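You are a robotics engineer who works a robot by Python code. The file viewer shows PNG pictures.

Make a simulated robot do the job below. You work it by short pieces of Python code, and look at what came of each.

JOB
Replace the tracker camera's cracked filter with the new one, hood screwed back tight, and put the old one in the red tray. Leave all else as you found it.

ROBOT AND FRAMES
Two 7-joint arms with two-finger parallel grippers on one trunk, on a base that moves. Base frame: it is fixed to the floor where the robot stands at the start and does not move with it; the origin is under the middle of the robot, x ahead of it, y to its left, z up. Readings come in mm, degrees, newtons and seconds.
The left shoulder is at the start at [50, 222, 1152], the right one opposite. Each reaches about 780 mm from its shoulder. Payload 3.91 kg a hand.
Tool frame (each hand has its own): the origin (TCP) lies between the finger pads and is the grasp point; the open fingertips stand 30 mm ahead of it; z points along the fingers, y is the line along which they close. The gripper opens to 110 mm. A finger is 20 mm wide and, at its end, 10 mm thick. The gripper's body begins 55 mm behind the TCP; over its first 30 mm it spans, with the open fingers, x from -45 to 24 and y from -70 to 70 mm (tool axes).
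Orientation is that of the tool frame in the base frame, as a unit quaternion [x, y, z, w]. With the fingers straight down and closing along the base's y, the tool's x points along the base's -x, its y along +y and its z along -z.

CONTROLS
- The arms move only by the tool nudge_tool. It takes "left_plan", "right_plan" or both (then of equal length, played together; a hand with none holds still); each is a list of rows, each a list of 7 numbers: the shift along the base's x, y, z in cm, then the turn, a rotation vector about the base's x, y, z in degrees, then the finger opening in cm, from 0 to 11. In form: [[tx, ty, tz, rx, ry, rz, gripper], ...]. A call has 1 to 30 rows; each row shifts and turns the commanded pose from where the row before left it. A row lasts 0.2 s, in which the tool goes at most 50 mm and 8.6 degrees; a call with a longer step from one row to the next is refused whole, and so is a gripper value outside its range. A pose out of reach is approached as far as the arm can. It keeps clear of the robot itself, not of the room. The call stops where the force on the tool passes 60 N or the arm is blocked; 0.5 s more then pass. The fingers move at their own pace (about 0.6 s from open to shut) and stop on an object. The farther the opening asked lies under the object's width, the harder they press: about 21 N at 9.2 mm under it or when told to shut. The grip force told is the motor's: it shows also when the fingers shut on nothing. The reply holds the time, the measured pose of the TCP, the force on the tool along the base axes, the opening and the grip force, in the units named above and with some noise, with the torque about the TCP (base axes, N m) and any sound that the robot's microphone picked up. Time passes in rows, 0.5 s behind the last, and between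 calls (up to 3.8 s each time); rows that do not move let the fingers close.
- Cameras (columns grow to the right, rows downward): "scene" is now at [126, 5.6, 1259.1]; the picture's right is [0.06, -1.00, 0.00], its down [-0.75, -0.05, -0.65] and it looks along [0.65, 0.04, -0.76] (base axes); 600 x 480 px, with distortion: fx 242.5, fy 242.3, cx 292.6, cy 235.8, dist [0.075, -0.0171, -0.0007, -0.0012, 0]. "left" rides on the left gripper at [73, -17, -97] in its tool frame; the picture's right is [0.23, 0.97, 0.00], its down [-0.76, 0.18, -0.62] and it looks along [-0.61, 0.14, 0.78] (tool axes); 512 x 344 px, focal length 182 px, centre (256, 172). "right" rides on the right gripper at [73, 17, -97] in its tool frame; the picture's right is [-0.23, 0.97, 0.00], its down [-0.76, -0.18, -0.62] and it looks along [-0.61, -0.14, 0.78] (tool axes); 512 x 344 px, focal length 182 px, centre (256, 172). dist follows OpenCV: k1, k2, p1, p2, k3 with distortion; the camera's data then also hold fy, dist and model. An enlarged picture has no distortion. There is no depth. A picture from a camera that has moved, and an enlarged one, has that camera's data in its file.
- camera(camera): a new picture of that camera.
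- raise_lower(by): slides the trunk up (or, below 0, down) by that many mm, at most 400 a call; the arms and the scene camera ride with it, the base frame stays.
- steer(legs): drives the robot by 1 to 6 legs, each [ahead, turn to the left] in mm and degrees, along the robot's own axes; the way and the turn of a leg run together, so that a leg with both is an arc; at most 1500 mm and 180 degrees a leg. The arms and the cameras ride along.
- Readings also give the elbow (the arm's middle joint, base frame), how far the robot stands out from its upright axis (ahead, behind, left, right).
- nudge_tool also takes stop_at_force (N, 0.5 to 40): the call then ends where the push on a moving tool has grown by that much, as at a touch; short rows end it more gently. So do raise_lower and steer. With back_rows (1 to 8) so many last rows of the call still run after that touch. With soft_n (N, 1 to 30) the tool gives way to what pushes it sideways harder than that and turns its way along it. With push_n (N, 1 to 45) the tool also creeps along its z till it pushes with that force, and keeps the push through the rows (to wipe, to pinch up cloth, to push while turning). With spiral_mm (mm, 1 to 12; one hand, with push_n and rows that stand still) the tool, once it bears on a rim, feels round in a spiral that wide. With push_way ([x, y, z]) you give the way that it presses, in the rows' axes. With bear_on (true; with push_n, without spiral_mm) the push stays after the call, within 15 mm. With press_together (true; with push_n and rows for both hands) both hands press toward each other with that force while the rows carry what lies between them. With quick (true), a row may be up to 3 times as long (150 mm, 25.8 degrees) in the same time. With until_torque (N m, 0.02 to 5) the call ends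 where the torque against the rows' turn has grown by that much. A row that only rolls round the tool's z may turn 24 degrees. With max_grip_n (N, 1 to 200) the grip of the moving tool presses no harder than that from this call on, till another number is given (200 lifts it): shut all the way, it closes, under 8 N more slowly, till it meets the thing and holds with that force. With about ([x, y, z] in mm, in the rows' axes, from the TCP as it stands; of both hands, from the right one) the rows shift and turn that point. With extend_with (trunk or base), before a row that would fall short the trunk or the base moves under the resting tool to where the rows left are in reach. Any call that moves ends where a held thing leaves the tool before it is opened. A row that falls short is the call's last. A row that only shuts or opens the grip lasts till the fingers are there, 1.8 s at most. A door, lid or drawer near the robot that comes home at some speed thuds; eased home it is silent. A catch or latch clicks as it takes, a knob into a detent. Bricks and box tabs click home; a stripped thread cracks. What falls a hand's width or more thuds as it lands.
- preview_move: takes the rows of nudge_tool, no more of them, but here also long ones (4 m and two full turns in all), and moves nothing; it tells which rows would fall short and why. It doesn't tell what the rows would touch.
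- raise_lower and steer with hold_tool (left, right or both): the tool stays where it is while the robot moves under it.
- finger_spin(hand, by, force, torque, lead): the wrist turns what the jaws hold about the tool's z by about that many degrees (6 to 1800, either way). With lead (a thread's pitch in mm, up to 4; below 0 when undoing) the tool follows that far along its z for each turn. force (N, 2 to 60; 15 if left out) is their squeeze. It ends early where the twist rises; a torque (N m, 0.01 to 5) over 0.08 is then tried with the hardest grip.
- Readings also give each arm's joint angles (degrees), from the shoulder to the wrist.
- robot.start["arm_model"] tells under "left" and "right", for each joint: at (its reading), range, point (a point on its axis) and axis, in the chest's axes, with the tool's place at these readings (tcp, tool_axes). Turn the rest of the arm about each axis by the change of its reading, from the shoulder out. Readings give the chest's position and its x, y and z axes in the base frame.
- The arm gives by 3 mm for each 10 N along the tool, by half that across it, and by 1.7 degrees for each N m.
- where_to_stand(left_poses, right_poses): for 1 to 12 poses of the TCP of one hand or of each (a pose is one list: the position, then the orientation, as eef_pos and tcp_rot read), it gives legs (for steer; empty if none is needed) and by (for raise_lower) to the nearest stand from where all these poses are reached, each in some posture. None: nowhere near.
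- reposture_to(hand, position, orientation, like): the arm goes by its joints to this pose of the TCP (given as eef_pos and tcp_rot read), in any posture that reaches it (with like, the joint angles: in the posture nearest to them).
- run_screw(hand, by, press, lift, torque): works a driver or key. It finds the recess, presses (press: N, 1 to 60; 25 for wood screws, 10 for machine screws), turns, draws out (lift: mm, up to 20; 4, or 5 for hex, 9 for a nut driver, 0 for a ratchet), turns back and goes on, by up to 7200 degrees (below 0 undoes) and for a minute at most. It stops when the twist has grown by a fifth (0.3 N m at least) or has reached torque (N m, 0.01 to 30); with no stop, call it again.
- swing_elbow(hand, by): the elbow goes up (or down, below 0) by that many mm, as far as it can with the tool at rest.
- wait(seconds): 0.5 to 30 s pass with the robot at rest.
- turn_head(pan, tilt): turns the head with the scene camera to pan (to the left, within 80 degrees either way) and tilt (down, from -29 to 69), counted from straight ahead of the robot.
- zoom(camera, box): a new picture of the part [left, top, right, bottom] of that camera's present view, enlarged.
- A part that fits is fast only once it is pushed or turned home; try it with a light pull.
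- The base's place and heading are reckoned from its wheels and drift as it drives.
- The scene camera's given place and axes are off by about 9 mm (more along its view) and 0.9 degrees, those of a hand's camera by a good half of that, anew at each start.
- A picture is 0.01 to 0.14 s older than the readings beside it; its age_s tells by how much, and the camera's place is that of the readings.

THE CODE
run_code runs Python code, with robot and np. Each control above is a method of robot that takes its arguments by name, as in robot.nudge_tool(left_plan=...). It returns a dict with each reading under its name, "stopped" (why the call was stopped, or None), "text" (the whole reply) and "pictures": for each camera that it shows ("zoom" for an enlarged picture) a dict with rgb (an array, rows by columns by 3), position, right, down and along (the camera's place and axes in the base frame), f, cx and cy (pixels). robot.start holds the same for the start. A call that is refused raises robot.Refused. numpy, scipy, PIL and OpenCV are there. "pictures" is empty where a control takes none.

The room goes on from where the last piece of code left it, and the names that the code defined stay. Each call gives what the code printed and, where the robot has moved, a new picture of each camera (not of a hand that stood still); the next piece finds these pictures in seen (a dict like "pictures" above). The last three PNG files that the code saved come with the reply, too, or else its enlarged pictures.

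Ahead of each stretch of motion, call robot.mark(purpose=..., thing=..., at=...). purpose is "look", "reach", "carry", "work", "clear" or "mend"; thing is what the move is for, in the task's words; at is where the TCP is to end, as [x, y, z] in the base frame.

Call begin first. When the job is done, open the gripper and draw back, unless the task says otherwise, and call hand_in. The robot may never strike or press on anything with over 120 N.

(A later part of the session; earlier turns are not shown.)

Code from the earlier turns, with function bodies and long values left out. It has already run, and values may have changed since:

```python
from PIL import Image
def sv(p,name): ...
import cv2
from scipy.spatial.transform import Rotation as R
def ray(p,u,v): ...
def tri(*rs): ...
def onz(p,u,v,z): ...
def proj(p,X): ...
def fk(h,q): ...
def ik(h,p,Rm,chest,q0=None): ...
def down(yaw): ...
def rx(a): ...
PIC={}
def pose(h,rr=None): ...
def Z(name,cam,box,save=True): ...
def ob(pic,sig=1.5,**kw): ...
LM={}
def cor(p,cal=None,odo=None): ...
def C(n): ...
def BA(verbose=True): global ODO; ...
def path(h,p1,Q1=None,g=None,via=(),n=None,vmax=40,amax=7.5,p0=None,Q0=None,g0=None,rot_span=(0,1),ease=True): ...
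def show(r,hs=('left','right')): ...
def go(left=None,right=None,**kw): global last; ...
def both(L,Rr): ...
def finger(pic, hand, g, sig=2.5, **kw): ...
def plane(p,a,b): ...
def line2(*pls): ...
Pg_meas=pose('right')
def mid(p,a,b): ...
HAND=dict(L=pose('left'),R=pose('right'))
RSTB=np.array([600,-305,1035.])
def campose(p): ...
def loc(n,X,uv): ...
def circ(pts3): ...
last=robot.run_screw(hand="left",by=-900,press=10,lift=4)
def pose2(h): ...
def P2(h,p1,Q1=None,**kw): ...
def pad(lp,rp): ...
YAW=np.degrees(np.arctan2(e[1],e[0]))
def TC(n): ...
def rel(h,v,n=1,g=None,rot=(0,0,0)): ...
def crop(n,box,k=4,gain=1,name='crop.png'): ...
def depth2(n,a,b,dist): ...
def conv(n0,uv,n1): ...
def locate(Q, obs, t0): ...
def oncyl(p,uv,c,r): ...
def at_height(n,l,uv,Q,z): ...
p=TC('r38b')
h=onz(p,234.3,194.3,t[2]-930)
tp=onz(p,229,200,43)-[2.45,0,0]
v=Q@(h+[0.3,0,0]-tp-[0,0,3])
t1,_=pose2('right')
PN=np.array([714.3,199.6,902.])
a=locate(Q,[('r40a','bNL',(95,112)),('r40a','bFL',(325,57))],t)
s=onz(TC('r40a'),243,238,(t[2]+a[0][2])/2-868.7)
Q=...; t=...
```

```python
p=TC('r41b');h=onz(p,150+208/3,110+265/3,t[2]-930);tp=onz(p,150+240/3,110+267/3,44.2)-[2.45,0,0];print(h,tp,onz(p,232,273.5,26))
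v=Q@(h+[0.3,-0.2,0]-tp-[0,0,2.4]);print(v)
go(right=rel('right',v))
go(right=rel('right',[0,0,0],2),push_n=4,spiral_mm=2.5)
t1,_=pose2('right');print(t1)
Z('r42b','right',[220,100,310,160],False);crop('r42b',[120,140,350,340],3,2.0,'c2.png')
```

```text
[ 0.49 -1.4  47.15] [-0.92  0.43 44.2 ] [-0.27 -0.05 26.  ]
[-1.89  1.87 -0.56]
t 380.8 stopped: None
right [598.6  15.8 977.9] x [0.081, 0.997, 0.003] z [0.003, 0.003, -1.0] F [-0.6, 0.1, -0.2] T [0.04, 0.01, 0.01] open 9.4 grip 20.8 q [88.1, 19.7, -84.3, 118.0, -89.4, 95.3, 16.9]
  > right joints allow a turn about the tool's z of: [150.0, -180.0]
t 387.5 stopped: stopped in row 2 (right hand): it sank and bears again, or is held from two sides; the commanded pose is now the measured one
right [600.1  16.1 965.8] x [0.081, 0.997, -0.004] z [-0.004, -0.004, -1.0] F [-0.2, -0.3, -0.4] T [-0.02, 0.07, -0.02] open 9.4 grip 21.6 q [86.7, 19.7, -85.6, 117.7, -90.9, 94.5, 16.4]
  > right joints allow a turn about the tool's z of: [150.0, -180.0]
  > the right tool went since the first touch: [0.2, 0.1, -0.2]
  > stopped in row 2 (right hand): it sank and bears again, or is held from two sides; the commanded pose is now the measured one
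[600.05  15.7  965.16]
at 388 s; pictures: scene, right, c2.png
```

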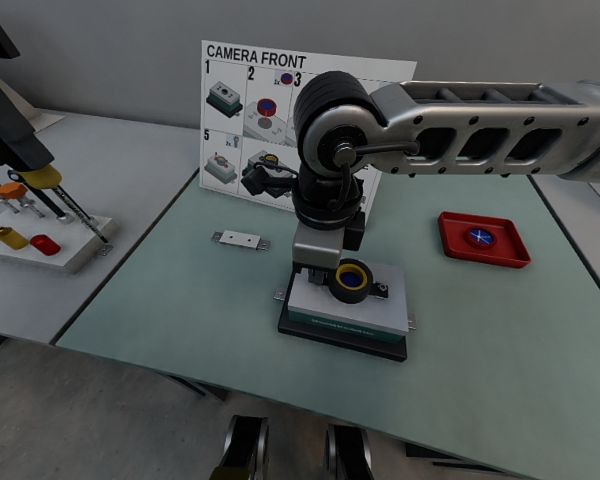

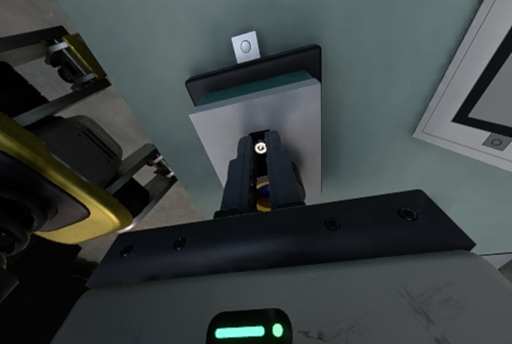

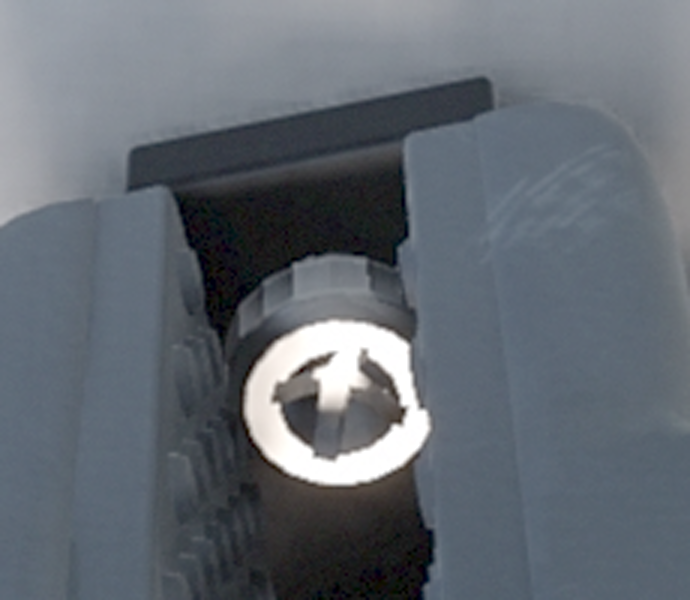

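```python
t,Q=pose2('right')
robot.mark(purpose="clear",thing="left hood screw",at=t.tolist())
go(right=[[0]*6+[2.0]])
t,Q=pose2('right')
rp=P2('right',RSTB,down(YAW),via=[[t[0],t[1]+1,1025]])
TIP=np.array([-3.3,0.4,162.]);Q1=down(180);tgt=np.array([599.6,14.8,938.5+8])-Q1@TIP
lp=[[0]*7]*2+P2('left',tgt,Q1,via=[[tgt[0],tgt[1]+4,1140]])
lp,rp=pad(lp,rp)
tl,_=pose2('left');cl=tl+np.cumsum(np.array(lp)[:,:3],0)*10;cr=t+np.cumsum(np.array(rp)[:,:3],0)*10;print((cl-cr)[:,1].round())
robot.mark(purpose="carry",thing="screwdriver to the left hood screw",at=tgt.tolist())
go(lp,rp)
Z('s43a','scene',[295,255,340,291]);Z('l43a','left',[220,70,280,110]);Z('l43b','left',[160,55,280,135]);print(pose2('left')[0],tgt)
```

```text
t 388.1 stopped: None
right [600.7  16.  966.1] x [0.081, 0.997, -0.004] z [-0.004, -0.004, -1.0] F [-0.2, 0.0, -0.1] T [0.0, 0.0, 0.0] open 20.4 grip 0.0 q [86.7, 19.6, -85.6, 117.5, -90.9, 94.5, 16.3]
  > right joints allow a turn about the tool's z of: [150.0, -180.0]
[301. 312. 330. 331. 332. 333. 333. 334. 335. 322. 321. 319.]
t 390.9 stopped: None
left [ 595.5   15.4 1107.2] x [-1.0, 0.0, 0.002] z [-0.002, 0.0, -1.0] F [0.1, -0.6, -0.7] T [0.02, 0.0, -0.01] open 29.0 grip 20.8 q [115.3, 13.2, -85.8, 105.9, -63.5, 92.6, -89.9]
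right [ 601.5 -305.1 1034.3] x [0.078, 0.997, -0.0] z [-0.003, 0.0, -1.0] F [1.1, -1.5, -0.2] T [0.0, 0.01, 0.0] open 20.4 grip 0.0 q [86.1, 87.3, -68.6, 130.4, -78.4, 103.5, -37.0]
  > left joints allow a turn about the tool's z of: [90.0, -240.0]
  > right joints allow a turn about the tool's z of: [200.0, -130.0]
[ 595.53   15.63 1107.67] [ 596.3   14.4 1108.5]
at 391 s; pictures: scene, right, left, s43a.png, l43a.png, l43b.png
```

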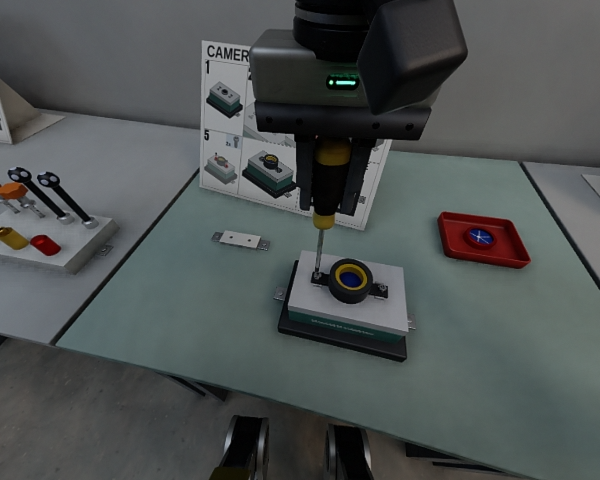

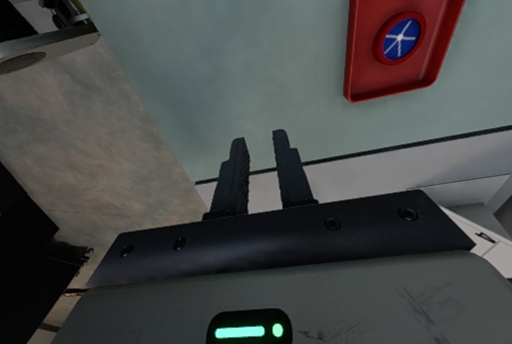

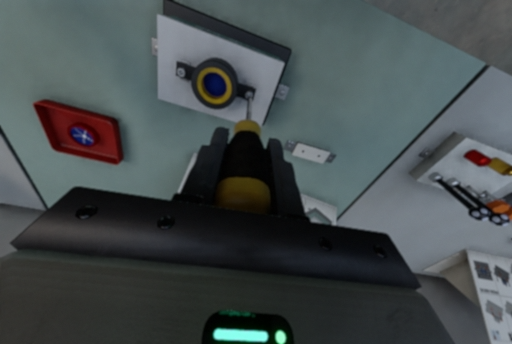

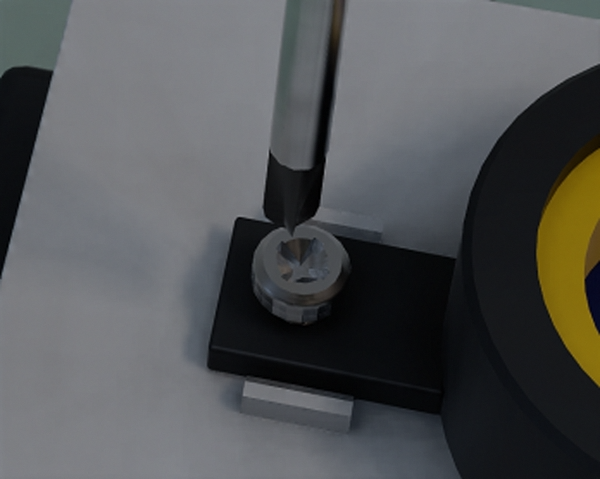

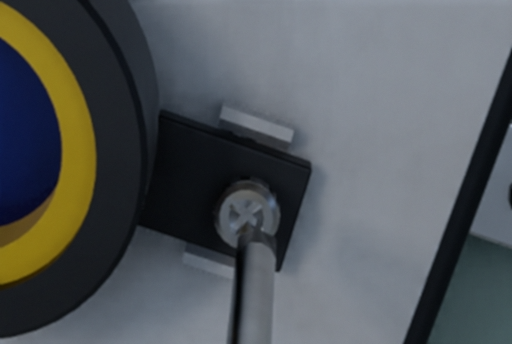

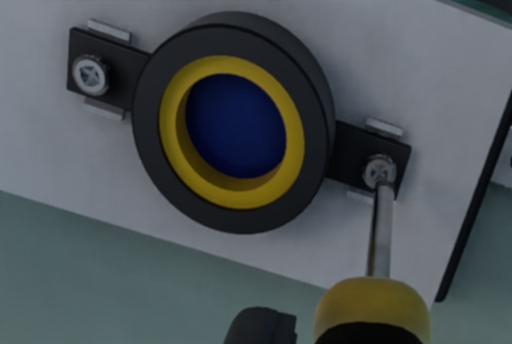

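```python
t,Q=pose2('left')
ps=loc('s43a',LM['eLF']+[0.2,-0.3,0],(236,217));pl=loc('l43a',LM['eLN']+[0.2,-0.3,0],(311,166))
for z in (937.2,938.5): print(z,onz(ps,301,260,z),onz(pl,246,217,z))
zt=t[2]-162.3;print('tip',onz(ps,290,235,zt),t+Q@TIP)
print('R head',tri(ray(C('s40a'),517,268),ray(C('l43b'),90,76)))
```

```text
937.2 [599.52  14.35 937.2 ] [599.56  14.6  937.2 ]
938.5 [598.72  14.37 938.5 ] [599.19  14.55 938.5 ]
tip [597.46  15.94 945.37] [598.63  16.24 945.66]
R head (array([593.44, -78.39, 934.8 ]), [0.0, 0.0])
at 391 s; pictures: none, as the robot has not moved
```

```python
robot.mark(purpose="work",thing="left hood screw",at=[597.2,14.0,1094])
go(left=rel('left',[1.6,-1.5,-2]))
Z('s44a','scene',[295,255,340,291])
last=robot.run_screw(hand="left",by=2400,press=10,lift=4)
show(last,['left'])
Z('s44b','scene',[295,255,340,291])
```

```text
t 391.4 stopped: None
left [ 595.9   14.8 1105.2] x [-1.0, 0.002, 0.002] z [-0.002, 0.0, -1.0] F [-0.2, 0.3, -0.8] T [0.04, -0.03, 0.0] open 29.0 grip 21.2 q [115.1, 13.1, -86.0, 105.7, -63.7, 92.5, -90.0]
  > left joints allow a turn about the tool's z of: [90.0, -240.0]
t 440.8 stopped: None
left [ 599.3   15.8 1099.8] x [-0.692, 0.721, 0.023] z [-0.017, 0.016, -1.0] F [0.0, -1.1, -1.7] T [-0.02, 0.01, 0.02] open 29.0 grip 20.9 q [103.9, 11.0, -76.2, 104.7, -71.2, 102.8, -132.7]
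  > turned: 686.0
at 441 s; pictures: scene, left, s44a.png, s44b.png
```

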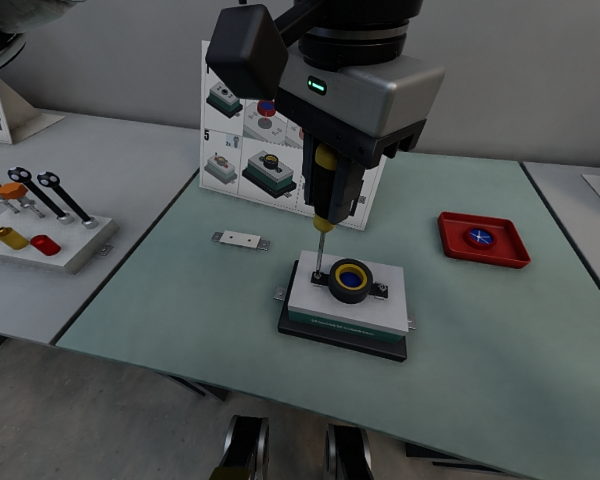

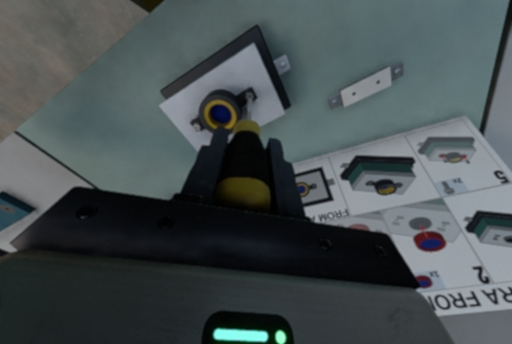

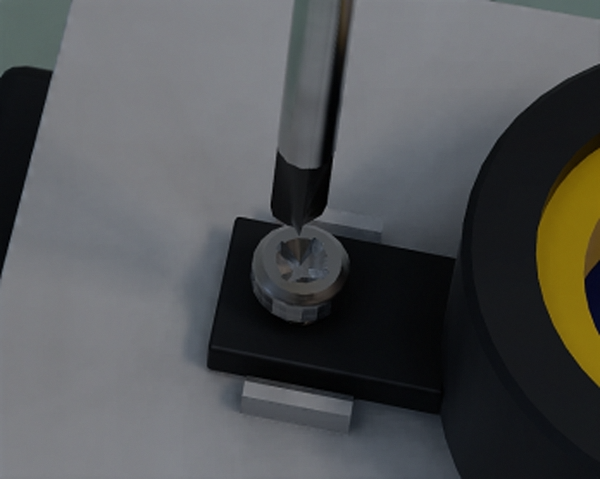

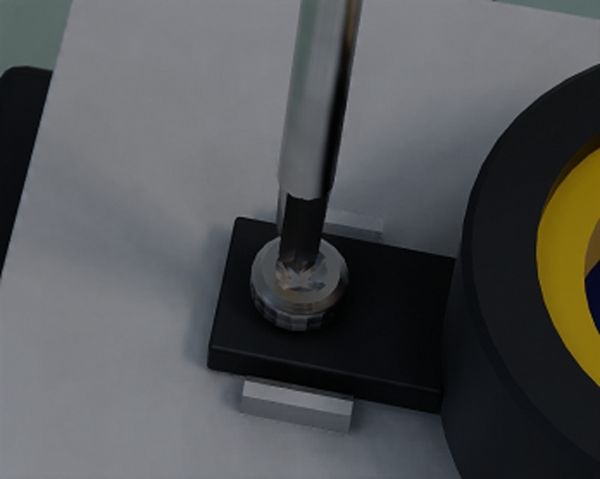

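```python
last=robot.run_screw(hand="left",by=1800,press=10,lift=4)
show(last,['left'])
Z('s44c','scene',[295,255,340,291])
ps=loc('s44c',LM['eLF']+[0.2,-0.3,0],(236,217));print(proj(ps,LM['sL']))
```

```text
t 476.3 stopped: the twist has grown
left [ 598.7   13.9 1091.9] x [-0.921, -0.388, 0.02] z [-0.019, -0.008, -1.0] F [1.0, -0.9, -0.4] T [-0.05, 0.01, -0.02] open 29.0 grip 20.7 q [108.1, 12.7, -81.9, 106.0, -68.5, 95.9, -65.4]
  > turned: 750.0
  > stopped: the twist has grown
[297.28 277.17]
at 476 s; pictures: scene, left, s44c.png
```

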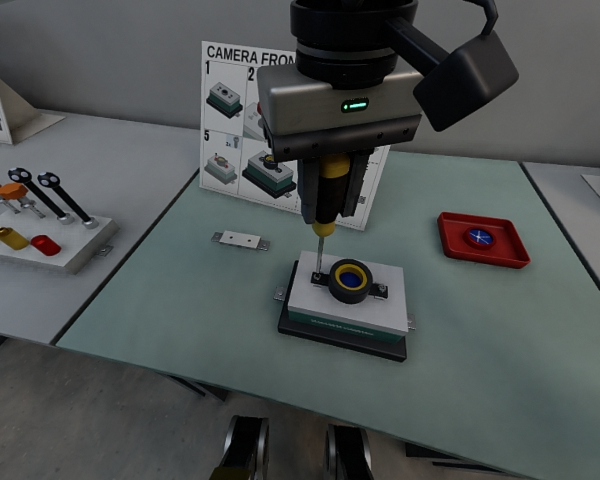

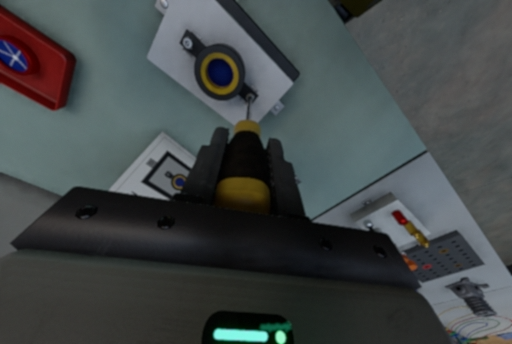

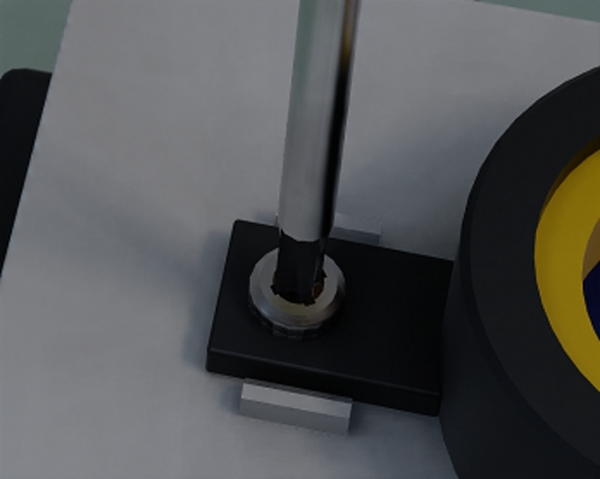

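```python
def nip(tq=0.5,n=12,step=2.0):
    t,Q=pose2('left');zz=Q[:,2]
    rows=rel('left',[0,0,0],4)+rel('left',[0,0,0],n,rot=zz*step*n)
    go(left=rows,push_n=16,until_torque=tq,about=(Q@TIP).tolist())
    t1,Q1=pose2('left');print('hand turned',np.degrees(R.from_matrix(Q1@Q.T).as_rotvec())@zz,t1-t)
nip()
Z('s44d','scene',[295,255,340,291],False)
im=[cv2.resize((255*(PIC[n]['rgb'][200:360,220:380]/255.)**.55).astype(np.uint8),None,fx=3,fy=3,interpolation=cv2.INTER_CUBIC) for n in ('s44c','s44d')]
Image.fromarray(np.hstack(im)).save('c1.png')
```

```text
t 479.8 stopped: stopped in row 13 (left hand): the torque grew by the amount asked; the commanded pose is now the measured one
left [ 597.8   15.2 1092.6] x [-0.989, -0.144, 0.021] z [-0.019, -0.013, -1.0] F [-1.4, -0.8, 0.2] T [-0.03, 0.11, 0.02] open 29.1 grip 20.9 q [106.2, 12.8, -80.0, 106.2, -69.8, 97.5, -79.3]
  > left joints allow a turn about the tool's z of: [90.0, -290.0]
  > stopped in row 13 (left hand): the torque grew by the amount asked; the commanded pose is now the measured one
hand turned 14.506462985393808 [0.12 1.38 0.72]
at 480 s; pictures: scene, left, c1.png
```

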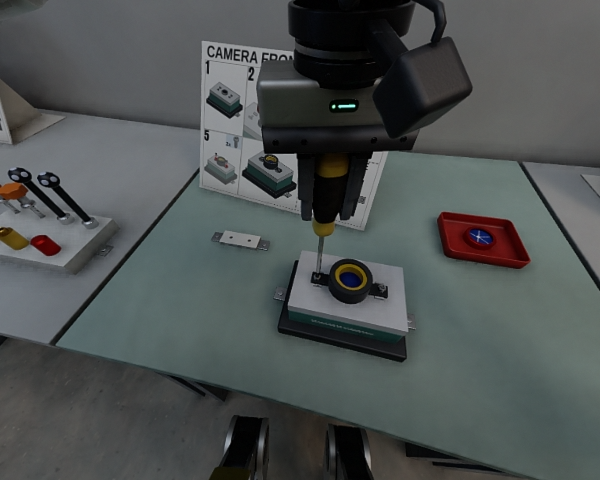

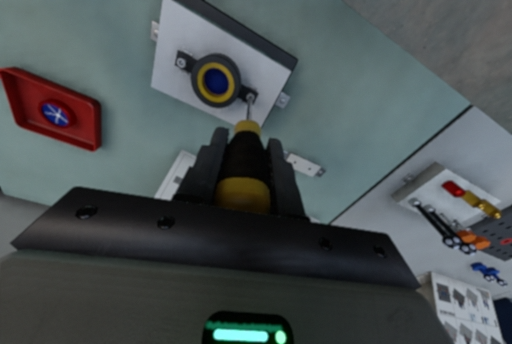

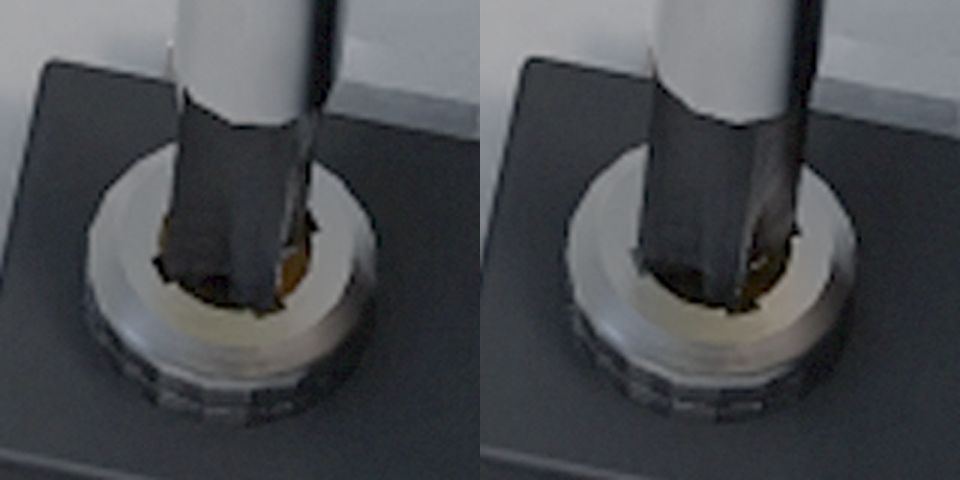

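```python
t,Q=pose2('left');Q1=down(188);tgt=np.array([592,-77.8,938+7])-Q1@TIP
robot.mark(purpose="carry",thing="screwdriver to the right hood screw",at=tgt.tolist())
go(left=[[0,0,.8,0,0,0,0]]+path('left',tgt,Q1,p0=t+[0,0,8],Q0=Q,via=[t+[0,0,50],[tgt[0],tgt[1]-1,t[2]+50]],vmax=24))
Z('s45a','scene',[360,262,405,298]);Z('l45a','left',[220,70,280,110]);print(pose2('left')[0],tgt)
```

```text
t 482.2 stopped: None
left [ 588.6  -78.5 1103.8] x [-0.991, -0.136, -0.008] z [0.008, -0.003, -1.0] F [0.0, -0.3, -1.9] T [-0.01, 0.0, 0.01] open 29.1 grip 21.3 q [113.0, -4.9, -83.2, 91.2, -67.4, 93.8, -78.0]
  > left joints allow a turn about the tool's z of: [90.0, -190.0]
[ 588.09  -78.89 1103.93] [ 588.79  -78.66 1107.  ]
at 482 s; pictures: scene, left, s45a.png, l45a.png
```

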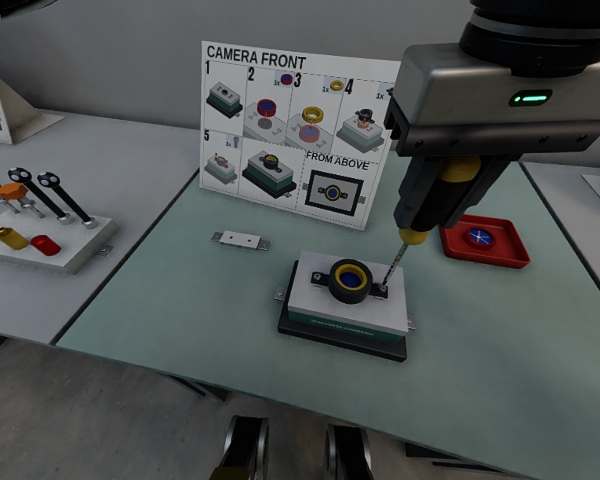

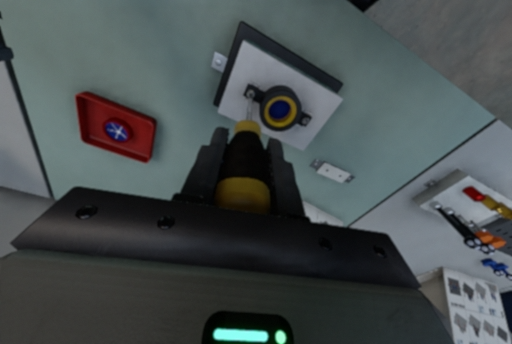

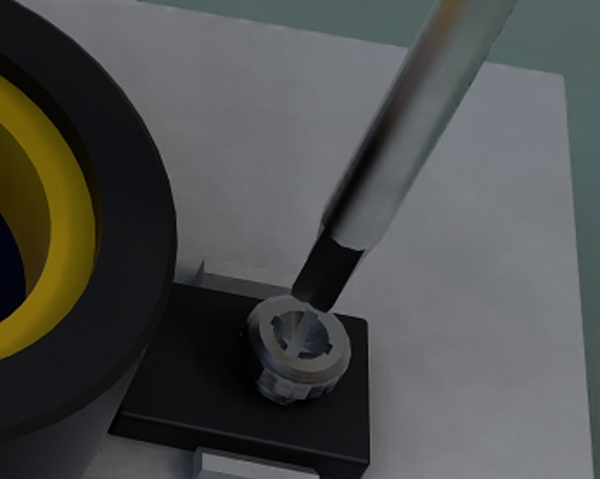

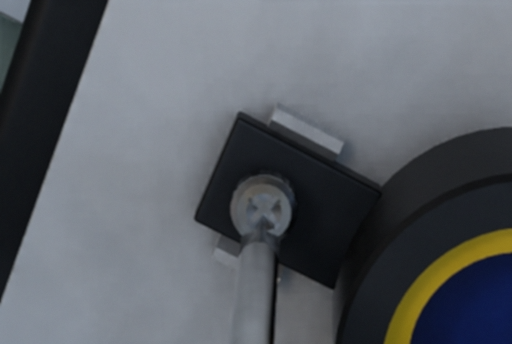

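```python
robot.mark(purpose="work",thing="right hood screw",at=[588.5,-78.5,1093])
last=robot.run_screw(hand="left",by=2400,press=10,lift=4)
show(last,['left'])
Z('s46a','scene',[360,262,405,298])
```

```text
t 536.6 stopped: None
left [ 590.1  -77.4 1099.2] x [-0.742, 0.67, 0.011] z [-0.007, 0.009, -1.0] F [0.3, 1.0, -0.5] T [-0.04, 0.0, -0.03] open 29.1 grip 20.9 q [104.3, -6.5, -76.2, 90.7, -74.9, 102.1, -125.6]
  > turned: 696.0
at 537 s; pictures: scene, left, s46a.png
```

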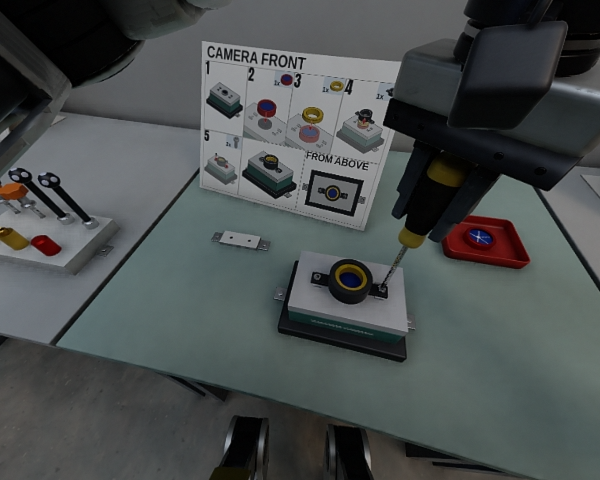

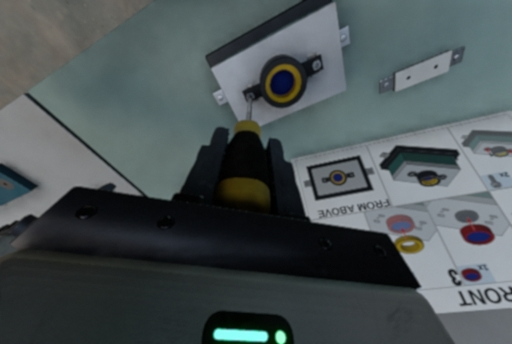

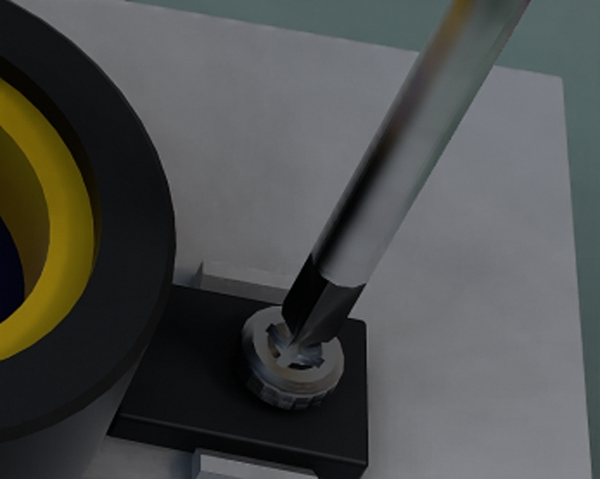

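```python
last=robot.run_screw(hand="left",by=1800,press=10,lift=4)
show(last,['left'])
Z('s46b','scene',[360,262,405,298])
```

```text
t 569.2 stopped: the twist has grown
left [ 589.9  -78.2 1092.1] x [-0.894, -0.448, 0.007] z [-0.004, -0.007, -1.0] F [-1.0, 0.3, -0.7] T [0.06, 0.06, 0.03] open 29.1 grip 21.0 q [108.6, -4.9, -81.5, 91.9, -70.9, 95.4, -58.1]
  > turned: 752.0
  > stopped: the twist has grown
at 569 s; pictures: scene, left, s46b.png
```

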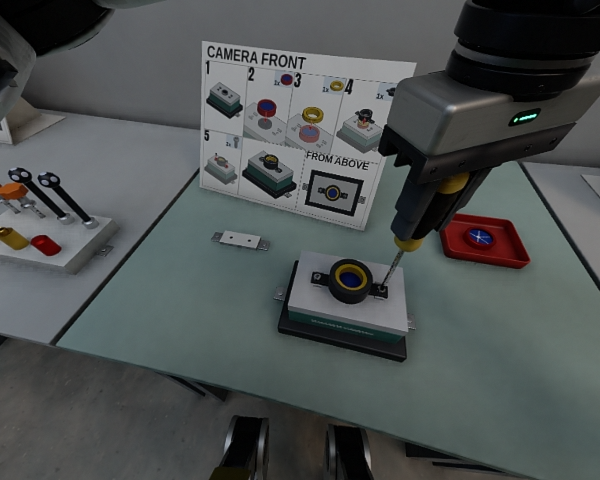

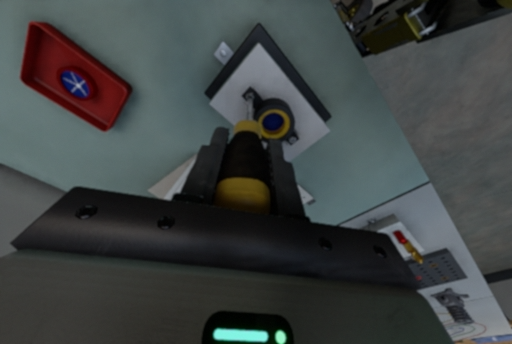

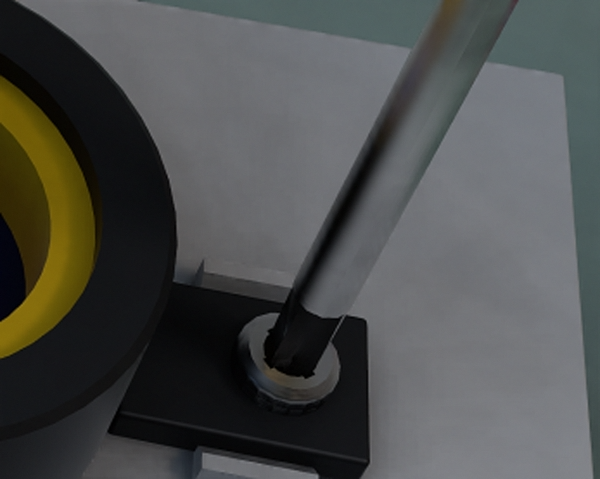

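```python
nip()
Z('s46c','scene',[360,262,405,298],False)
im=[cv2.resize((255*(PIC[n]['rgb'][270:430,210:370]/255.)**.55).astype(np.uint8),None,fx=3,fy=3,interpolation=cv2.INTER_CUBIC) for n in ('s46b','s46c')]
Image.fromarray(np.hstack(im)).save('c1.png')
```

```text
t 572.4 stopped: stopped in row 12 (left hand): the torque grew by the amount asked; the commanded pose is now the measured one
left [ 589.6  -77.5 1092.7] x [-0.973, -0.232, 0.008] z [-0.004, -0.015, -1.0] F [-0.6, -0.3, 0.2] T [0.02, 0.07, 0.09] open 29.1 grip 20.7 q [107.2, -4.7, -80.2, 92.5, -72.2, 96.4, -70.8]
  > left joints allow a turn about the tool's z of: [100.0, -260.0]
  > stopped in row 12 (left hand): the torque grew by the amount asked; the commanded pose is now the measured one
hand turned 13.153324365025046 [-0.41  1.2   0.19]
at 572 s; pictures: scene, left, c1.png
```

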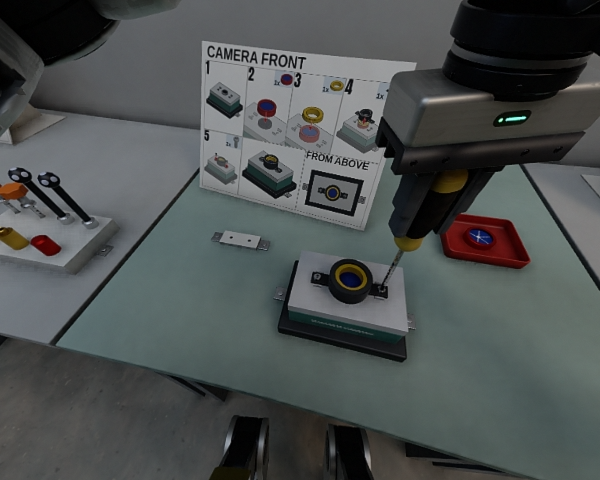

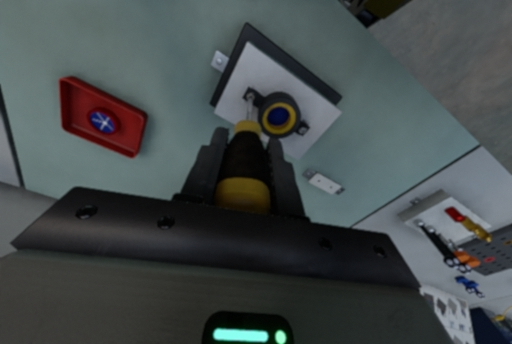

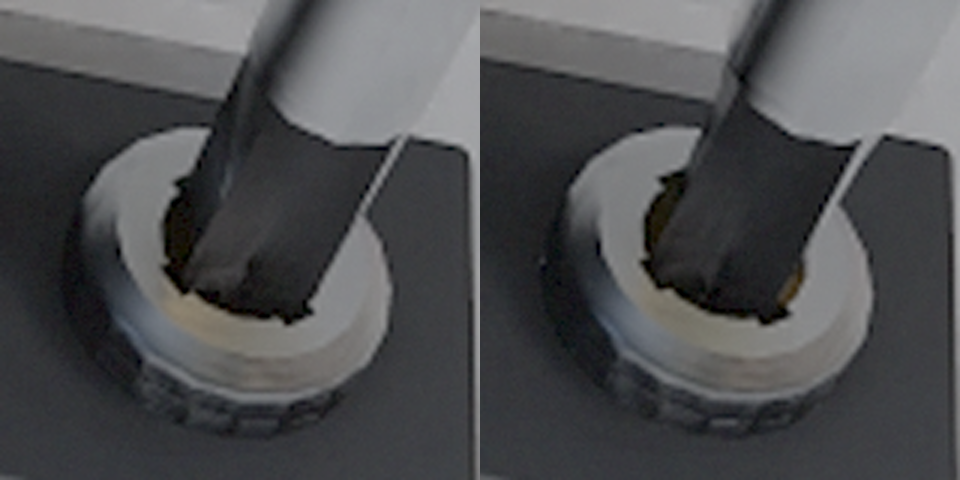

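```python
t,Q=pose2('left');PL,QL=HAND['L'];PRh,QRh=HAND['R']
lp=[[0,0,.8,0,0,0,0]]+path('left',PL,QL,p0=t+[0,0,8],Q0=Q,via=[t+[0,0,38]],rot_span=(.15,1),amax=8.2)
pre=PRh-QRh[:,2]*42
rp=[[0]*6+[2.0]]*2+P2('right',pre,QRh,g=48,via=[pre-QRh[:,2]*30+[0,-15,-12]],rot_span=(0,.75))
lp,rp=pad(lp,rp);print(len(lp),robot.preview_move(left_plan=lp,right_plan=rp)['text'])
robot.mark(purpose="carry",thing="screwdriver back to its place",at=PL.tolist())
go(lp,rp)
Z('s47a','scene',[285,85,465,235]);Z('r47a','right',[100,0,420,215]);Z('s47b','scene',[305,250,395,315])
```

```text
12 every row is in reach
t 575.2 stopped: None
left [ 637.5   -3.6 1127.3] x [-1.0, 0.0, -0.004] z [0.003, -0.702, -0.713] F [-0.5, -0.3, -0.3] T [0.03, 0.0, 0.01] open 29.1 grip 20.6 q [85.5, 29.0, -61.9, 113.2, -76.4, 71.3, -98.8]
right [ 638.2  -83.  1133.6] x [0.007, 0.714, 0.7] z [0.001, 0.7, -0.714] F [0.5, 0.1, 0.1] T [-0.03, -0.03, 0.0] open 48.4 grip 0.0 q [90.4, 63.1, -64.1, 123.2, -58.0, 70.3, -22.3]
  > left joints allow a turn about the tool's z of: [70.0, -350.0]
  > right joints allow a turn about the tool's z of: [200.0, -160.0]
at 575 s; pictures: scene, right, left, s47a.png, r47a.png, s47b.png
```

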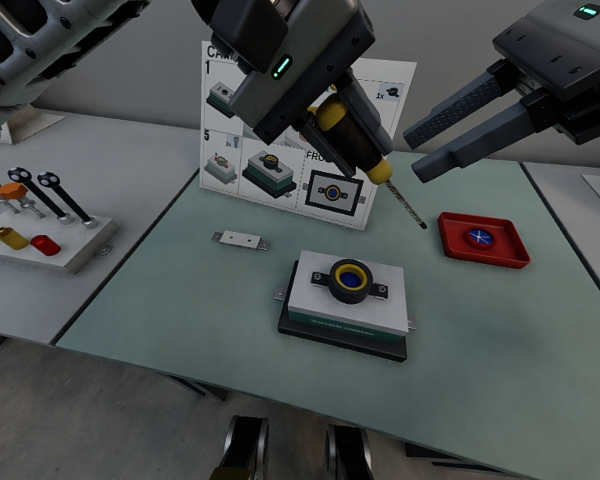

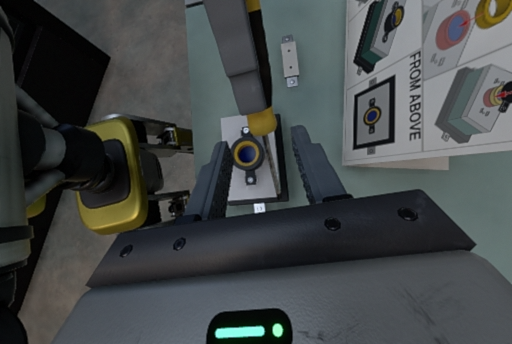

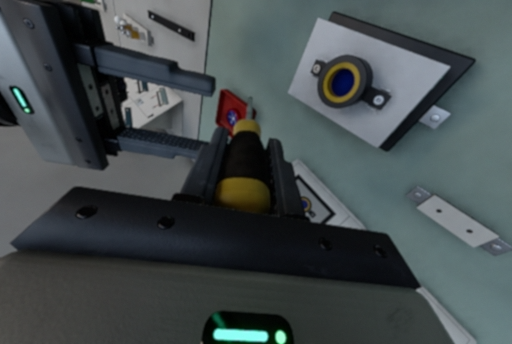

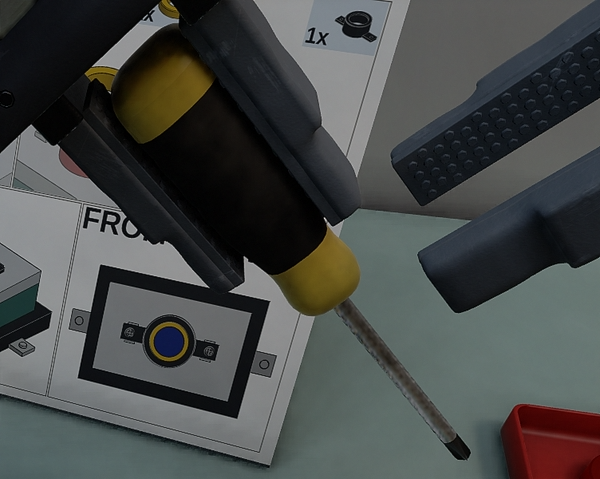

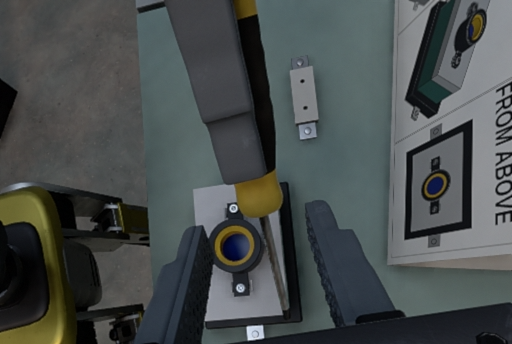

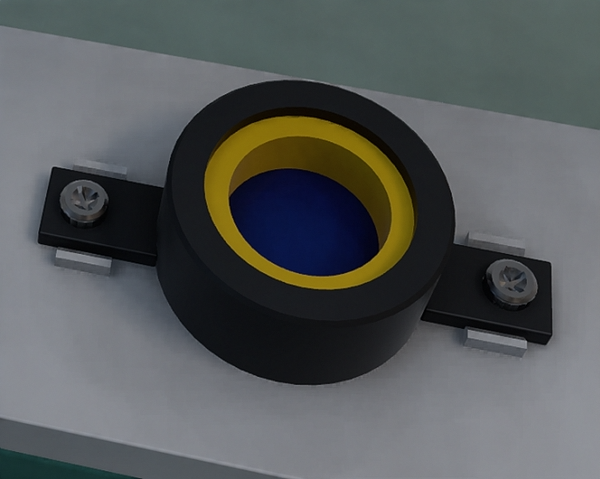

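```python
x,d=line2(plane(C('s47a'),(341,306),(466,459)),plane(C('r47a'),(264,220),(286,318)));d*=np.sign(d[2])
tip=tri((x,d),ray(C('s47a'),466,459))[0];nk=tip+d*111;t,Q=pose2('right');print(d,tip,Q.T@(nk-t),Q.T@d)
tg=nk-Q[:,2]*20.5;print(tg,PRh)
assert np.linalg.norm(tg-PRh)<7
robot.mark(purpose="reach",thing="screwdriver",at=tg.tolist())
go(right=P2('right',tg,g=44,vmax=24)+[[0]*7])
show(last,['left'])
```

```text
[0.01 0.7  0.71] [ 640.8  -115.72 1012.3 ] [ 2.34  2.94 62.31] [ 1.    0.   -0.02]
[ 641.63  -52.16 1105.97] [ 638.1  -53.6 1105. ]
t 576.7 stopped: None
right [ 640.6  -52.2 1105.4] x [0.008, 0.714, 0.7] z [-0.001, 0.7, -0.714] F [-0.6, 0.0, 0.3] T [-0.02, -0.01, 0.03] open 26.6 grip 20.8 q [87.8, 58.2, -67.4, 124.5, -64.9, 65.4, -18.7]
  > right joints allow a turn about the tool's z of: [200.0, -160.0]
t 576.7 stopped: None
left [ 637.6   -3.9 1127.4] x [-1.0, -0.002, -0.004] z [0.004, -0.7, -0.714] F [1.2, 0.3, -0.8] T [0.06, -0.02, 0.01] open 29.1 grip 20.4 q [85.5, 29.0, -61.9, 113.2, -76.5, 71.2, -98.8]
  > right joints allow a turn about the tool's z of: [200.0, -160.0]
at 577 s; pictures: scene, right
```

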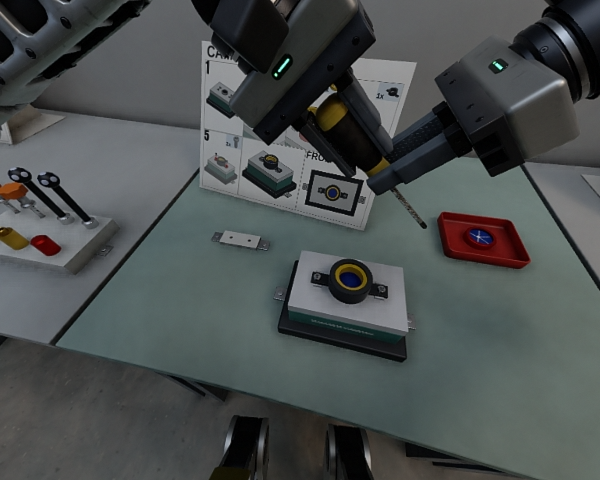

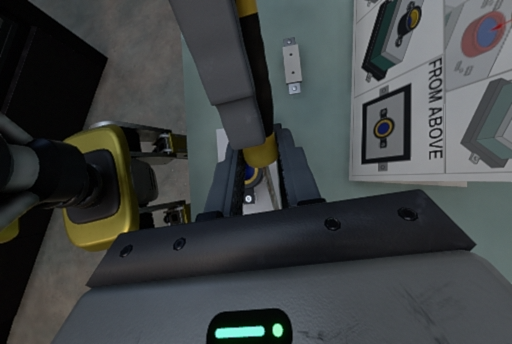

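```python
t,Q=pose2('left')
robot.mark(purpose="clear",thing="screwdriver",at=t.tolist())
go(left=[[0]*6+[5.2]])
lp=P2('left',[610,240,1130],down(184),g=70,via=[t-Q[:,2]*130],rot_span=(.35,1))
for r_ in lp[:4]: r_[6]=5.2
P0,Q0=Pg_meas
rp=[[0]*7]*4+P2('right',P0+[0,-1,8],Q0,via=[[730,-222,1055],[886,-243,1010]],rot_span=(.03,.75))
lp,rp=pad(lp,rp);print(len(lp),robot.preview_move(left_plan=lp,right_plan=rp)['text'])
robot.mark(purpose="carry",thing="screwdriver back to its place",at=P0.tolist())
go(lp,rp)
if last['stopped'] is None:
    go(right=rel('right',[0,0,-11],5),stop_at_force=2.5)
Z('s48a','scene',[380,160,490,240])
```

```text
t 577.3 stopped: None
left [ 637.4   -4.  1127.5] x [-1.0, -0.002, -0.006] z [0.006, -0.7, -0.714] F [-0.2, 0.2, 0.0] T [0.0, 0.01, 0.04] open 52.2 grip 0.1 q [85.6, 29.0, -61.9, 113.2, -76.5, 71.2, -98.8]
  > left joints allow a turn about the tool's z of: [70.0, -350.0]
17 every row is in reach
t 581.2 stopped: None
left [ 610.   238.  1129.7] x [-0.997, -0.074, 0.004] z [-0.004, -0.006, -1.0] F [-0.5, 0.6, 0.5] T [0.03, 0.03, 0.01] open 70.2 grip 0.1 q [112.8, 54.1, -81.2, 117.2, -64.3, 107.0, -111.6]
right [ 892.3 -230.   887. ] x [0.087, 0.995, 0.045] z [0.008, 0.045, -0.999] F [-0.3, 0.3, -0.3] T [-0.01, -0.03, -0.01] open 26.6 grip 20.9 q [79.8, 31.3, -83.9, 49.4, -94.9, 83.6, -63.3]
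  > left joints allow a turn about the tool's z of: [60.0, -300.0]
  > right joints allow a turn about the tool's z of: [230.0, -100.0]
t 582.9 stopped: stopped in row 5 (right hand): the force on the tool changed by as much as was asked; the commanded pose now lies on the row's line, as far along as the tool got
right [ 892.8 -228.7  881.3] x [0.087, 0.995, 0.045] z [0.008, 0.045, -0.999] F [0.4, 0.0, 0.2] T [-0.02, -0.01, 0.02] open 26.6 grip 21.0 q [79.2, 31.4, -83.9, 49.5, -95.0, 82.9, -63.2]
  > right joints allow a turn about the tool's z of: [230.0, -100.0]
  > stopped in row 5 (right hand): the force on the tool changed by as much as was asked; the commanded pose now lies on the row's line, as far along as the tool got
at 583 s; pictures: scene, right, left, s48a.png
```

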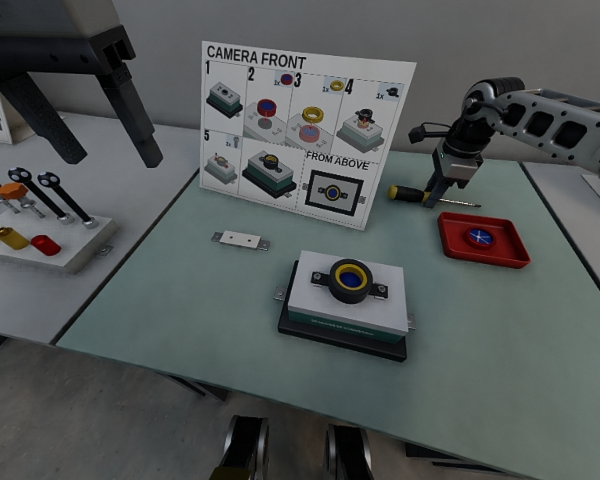

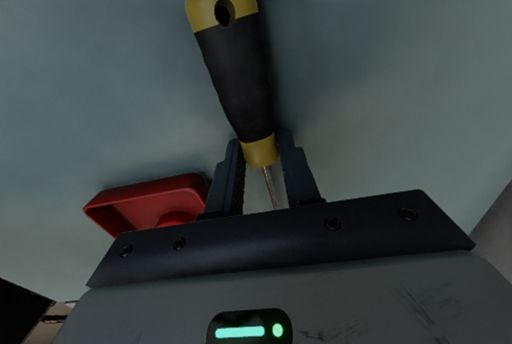

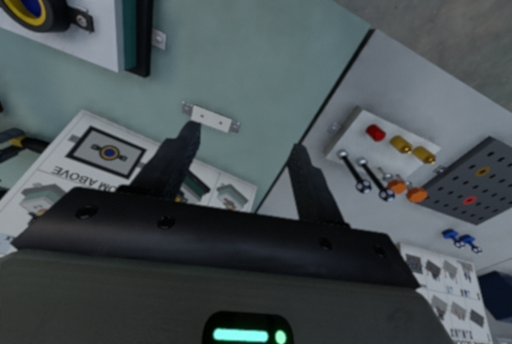

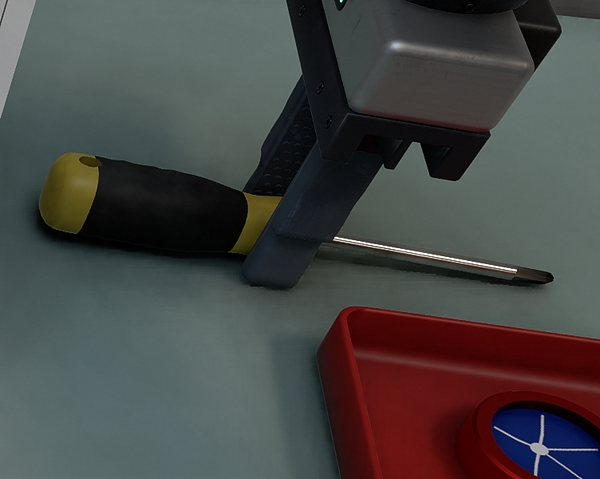

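```python
t,Q=pose2('right')
robot.mark(purpose="clear",thing="screwdriver",at=[640,-310,1090])
go(right=[[0]*6+[5.0]])
rp=P2('right',[640,-310,1090],down(YAW),g=70,via=[[t[0]-3,t[1]-14,1010]])
for r_ in rp[:2]: r_[6]=5.0
go(right=rp)
Z('f1','scene',[380,160,540,288]);Z('f2','scene',[305,250,395,315],False);Z('f3','scene',[190,30,480,370])
Image.fromarray(np.hstack([PIC['s1a']['rgb'],PIC['f2']['rgb']])).save('cmp.png')
```

```text
t 583.5 stopped: None
right [ 892.7 -228.7  881.3] x [0.087, 0.995, 0.045] z [0.008, 0.045, -0.999] F [-0.7, -0.1, 0.2] T [-0.01, 0.0, -0.02] open 49.7 grip 0.1 q [79.2, 31.4, -83.9, 49.5, -95.0, 82.9, -63.2]
  > right joints allow a turn about the tool's z of: [230.0, -100.0]
t 586.4 stopped: None
right [ 638.1 -312.4 1091.8] x [0.083, 0.997, 0.003] z [0.0, 0.003, -1.0] F [-0.5, 0.4, -0.2] T [0.02, -0.01, 0.02] open 69.6 grip 0.0 q [96.9, 78.9, -70.0, 117.9, -75.3, 112.6, -39.1]
  > right joints allow a turn about the tool's z of: [210.0, -130.0]
at 586 s; pictures: scene, right, f1.png, f3.png, cmp.png
```

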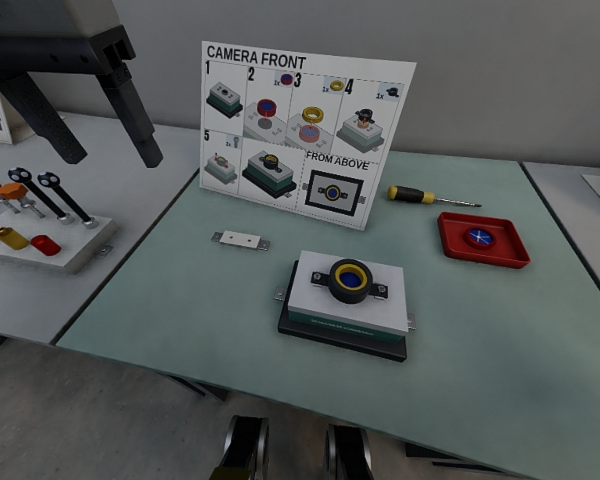

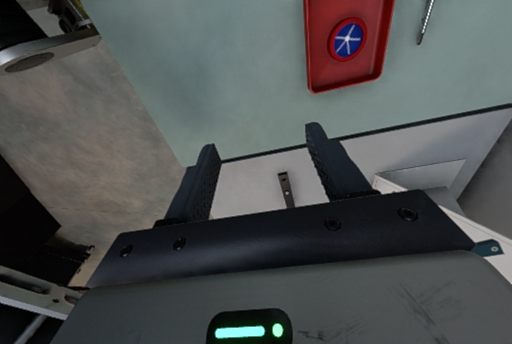

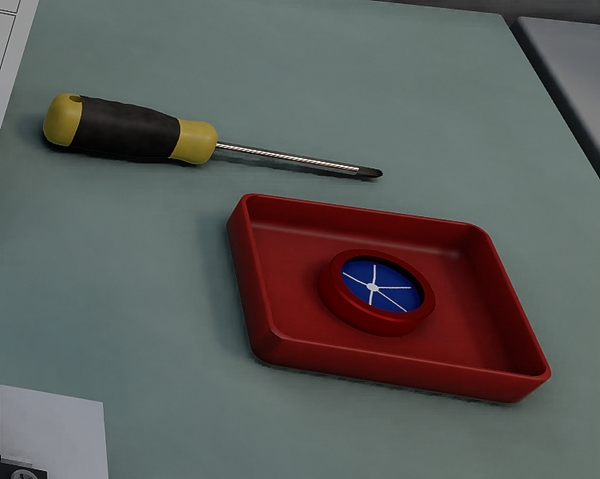

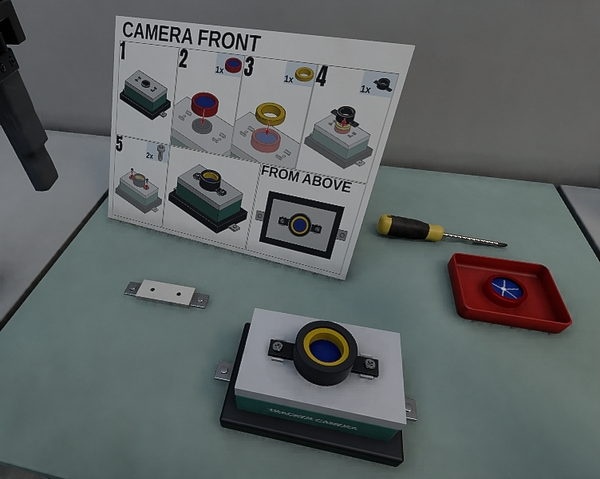

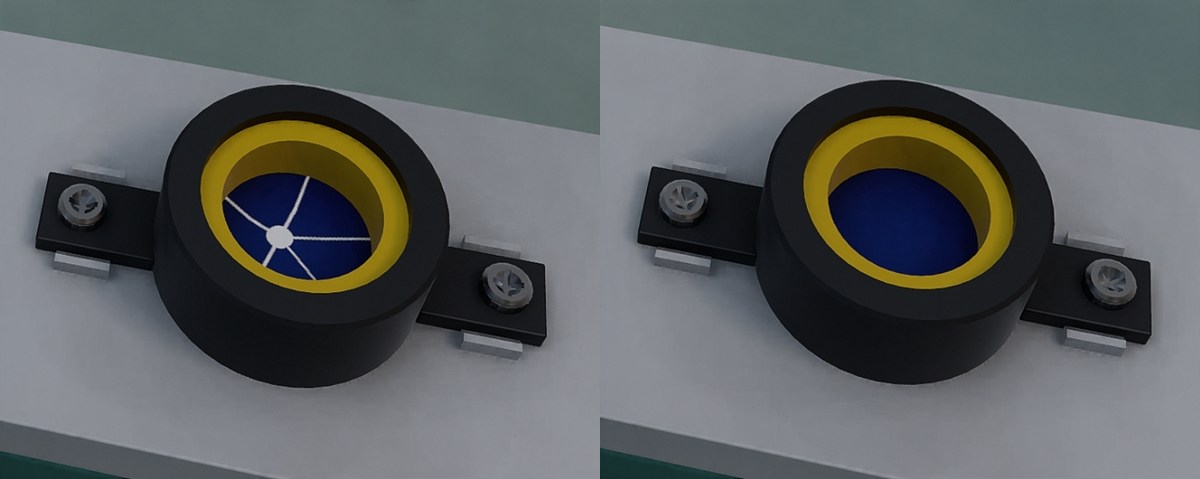

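Request:
hand_in()

```text
Handed in.
```

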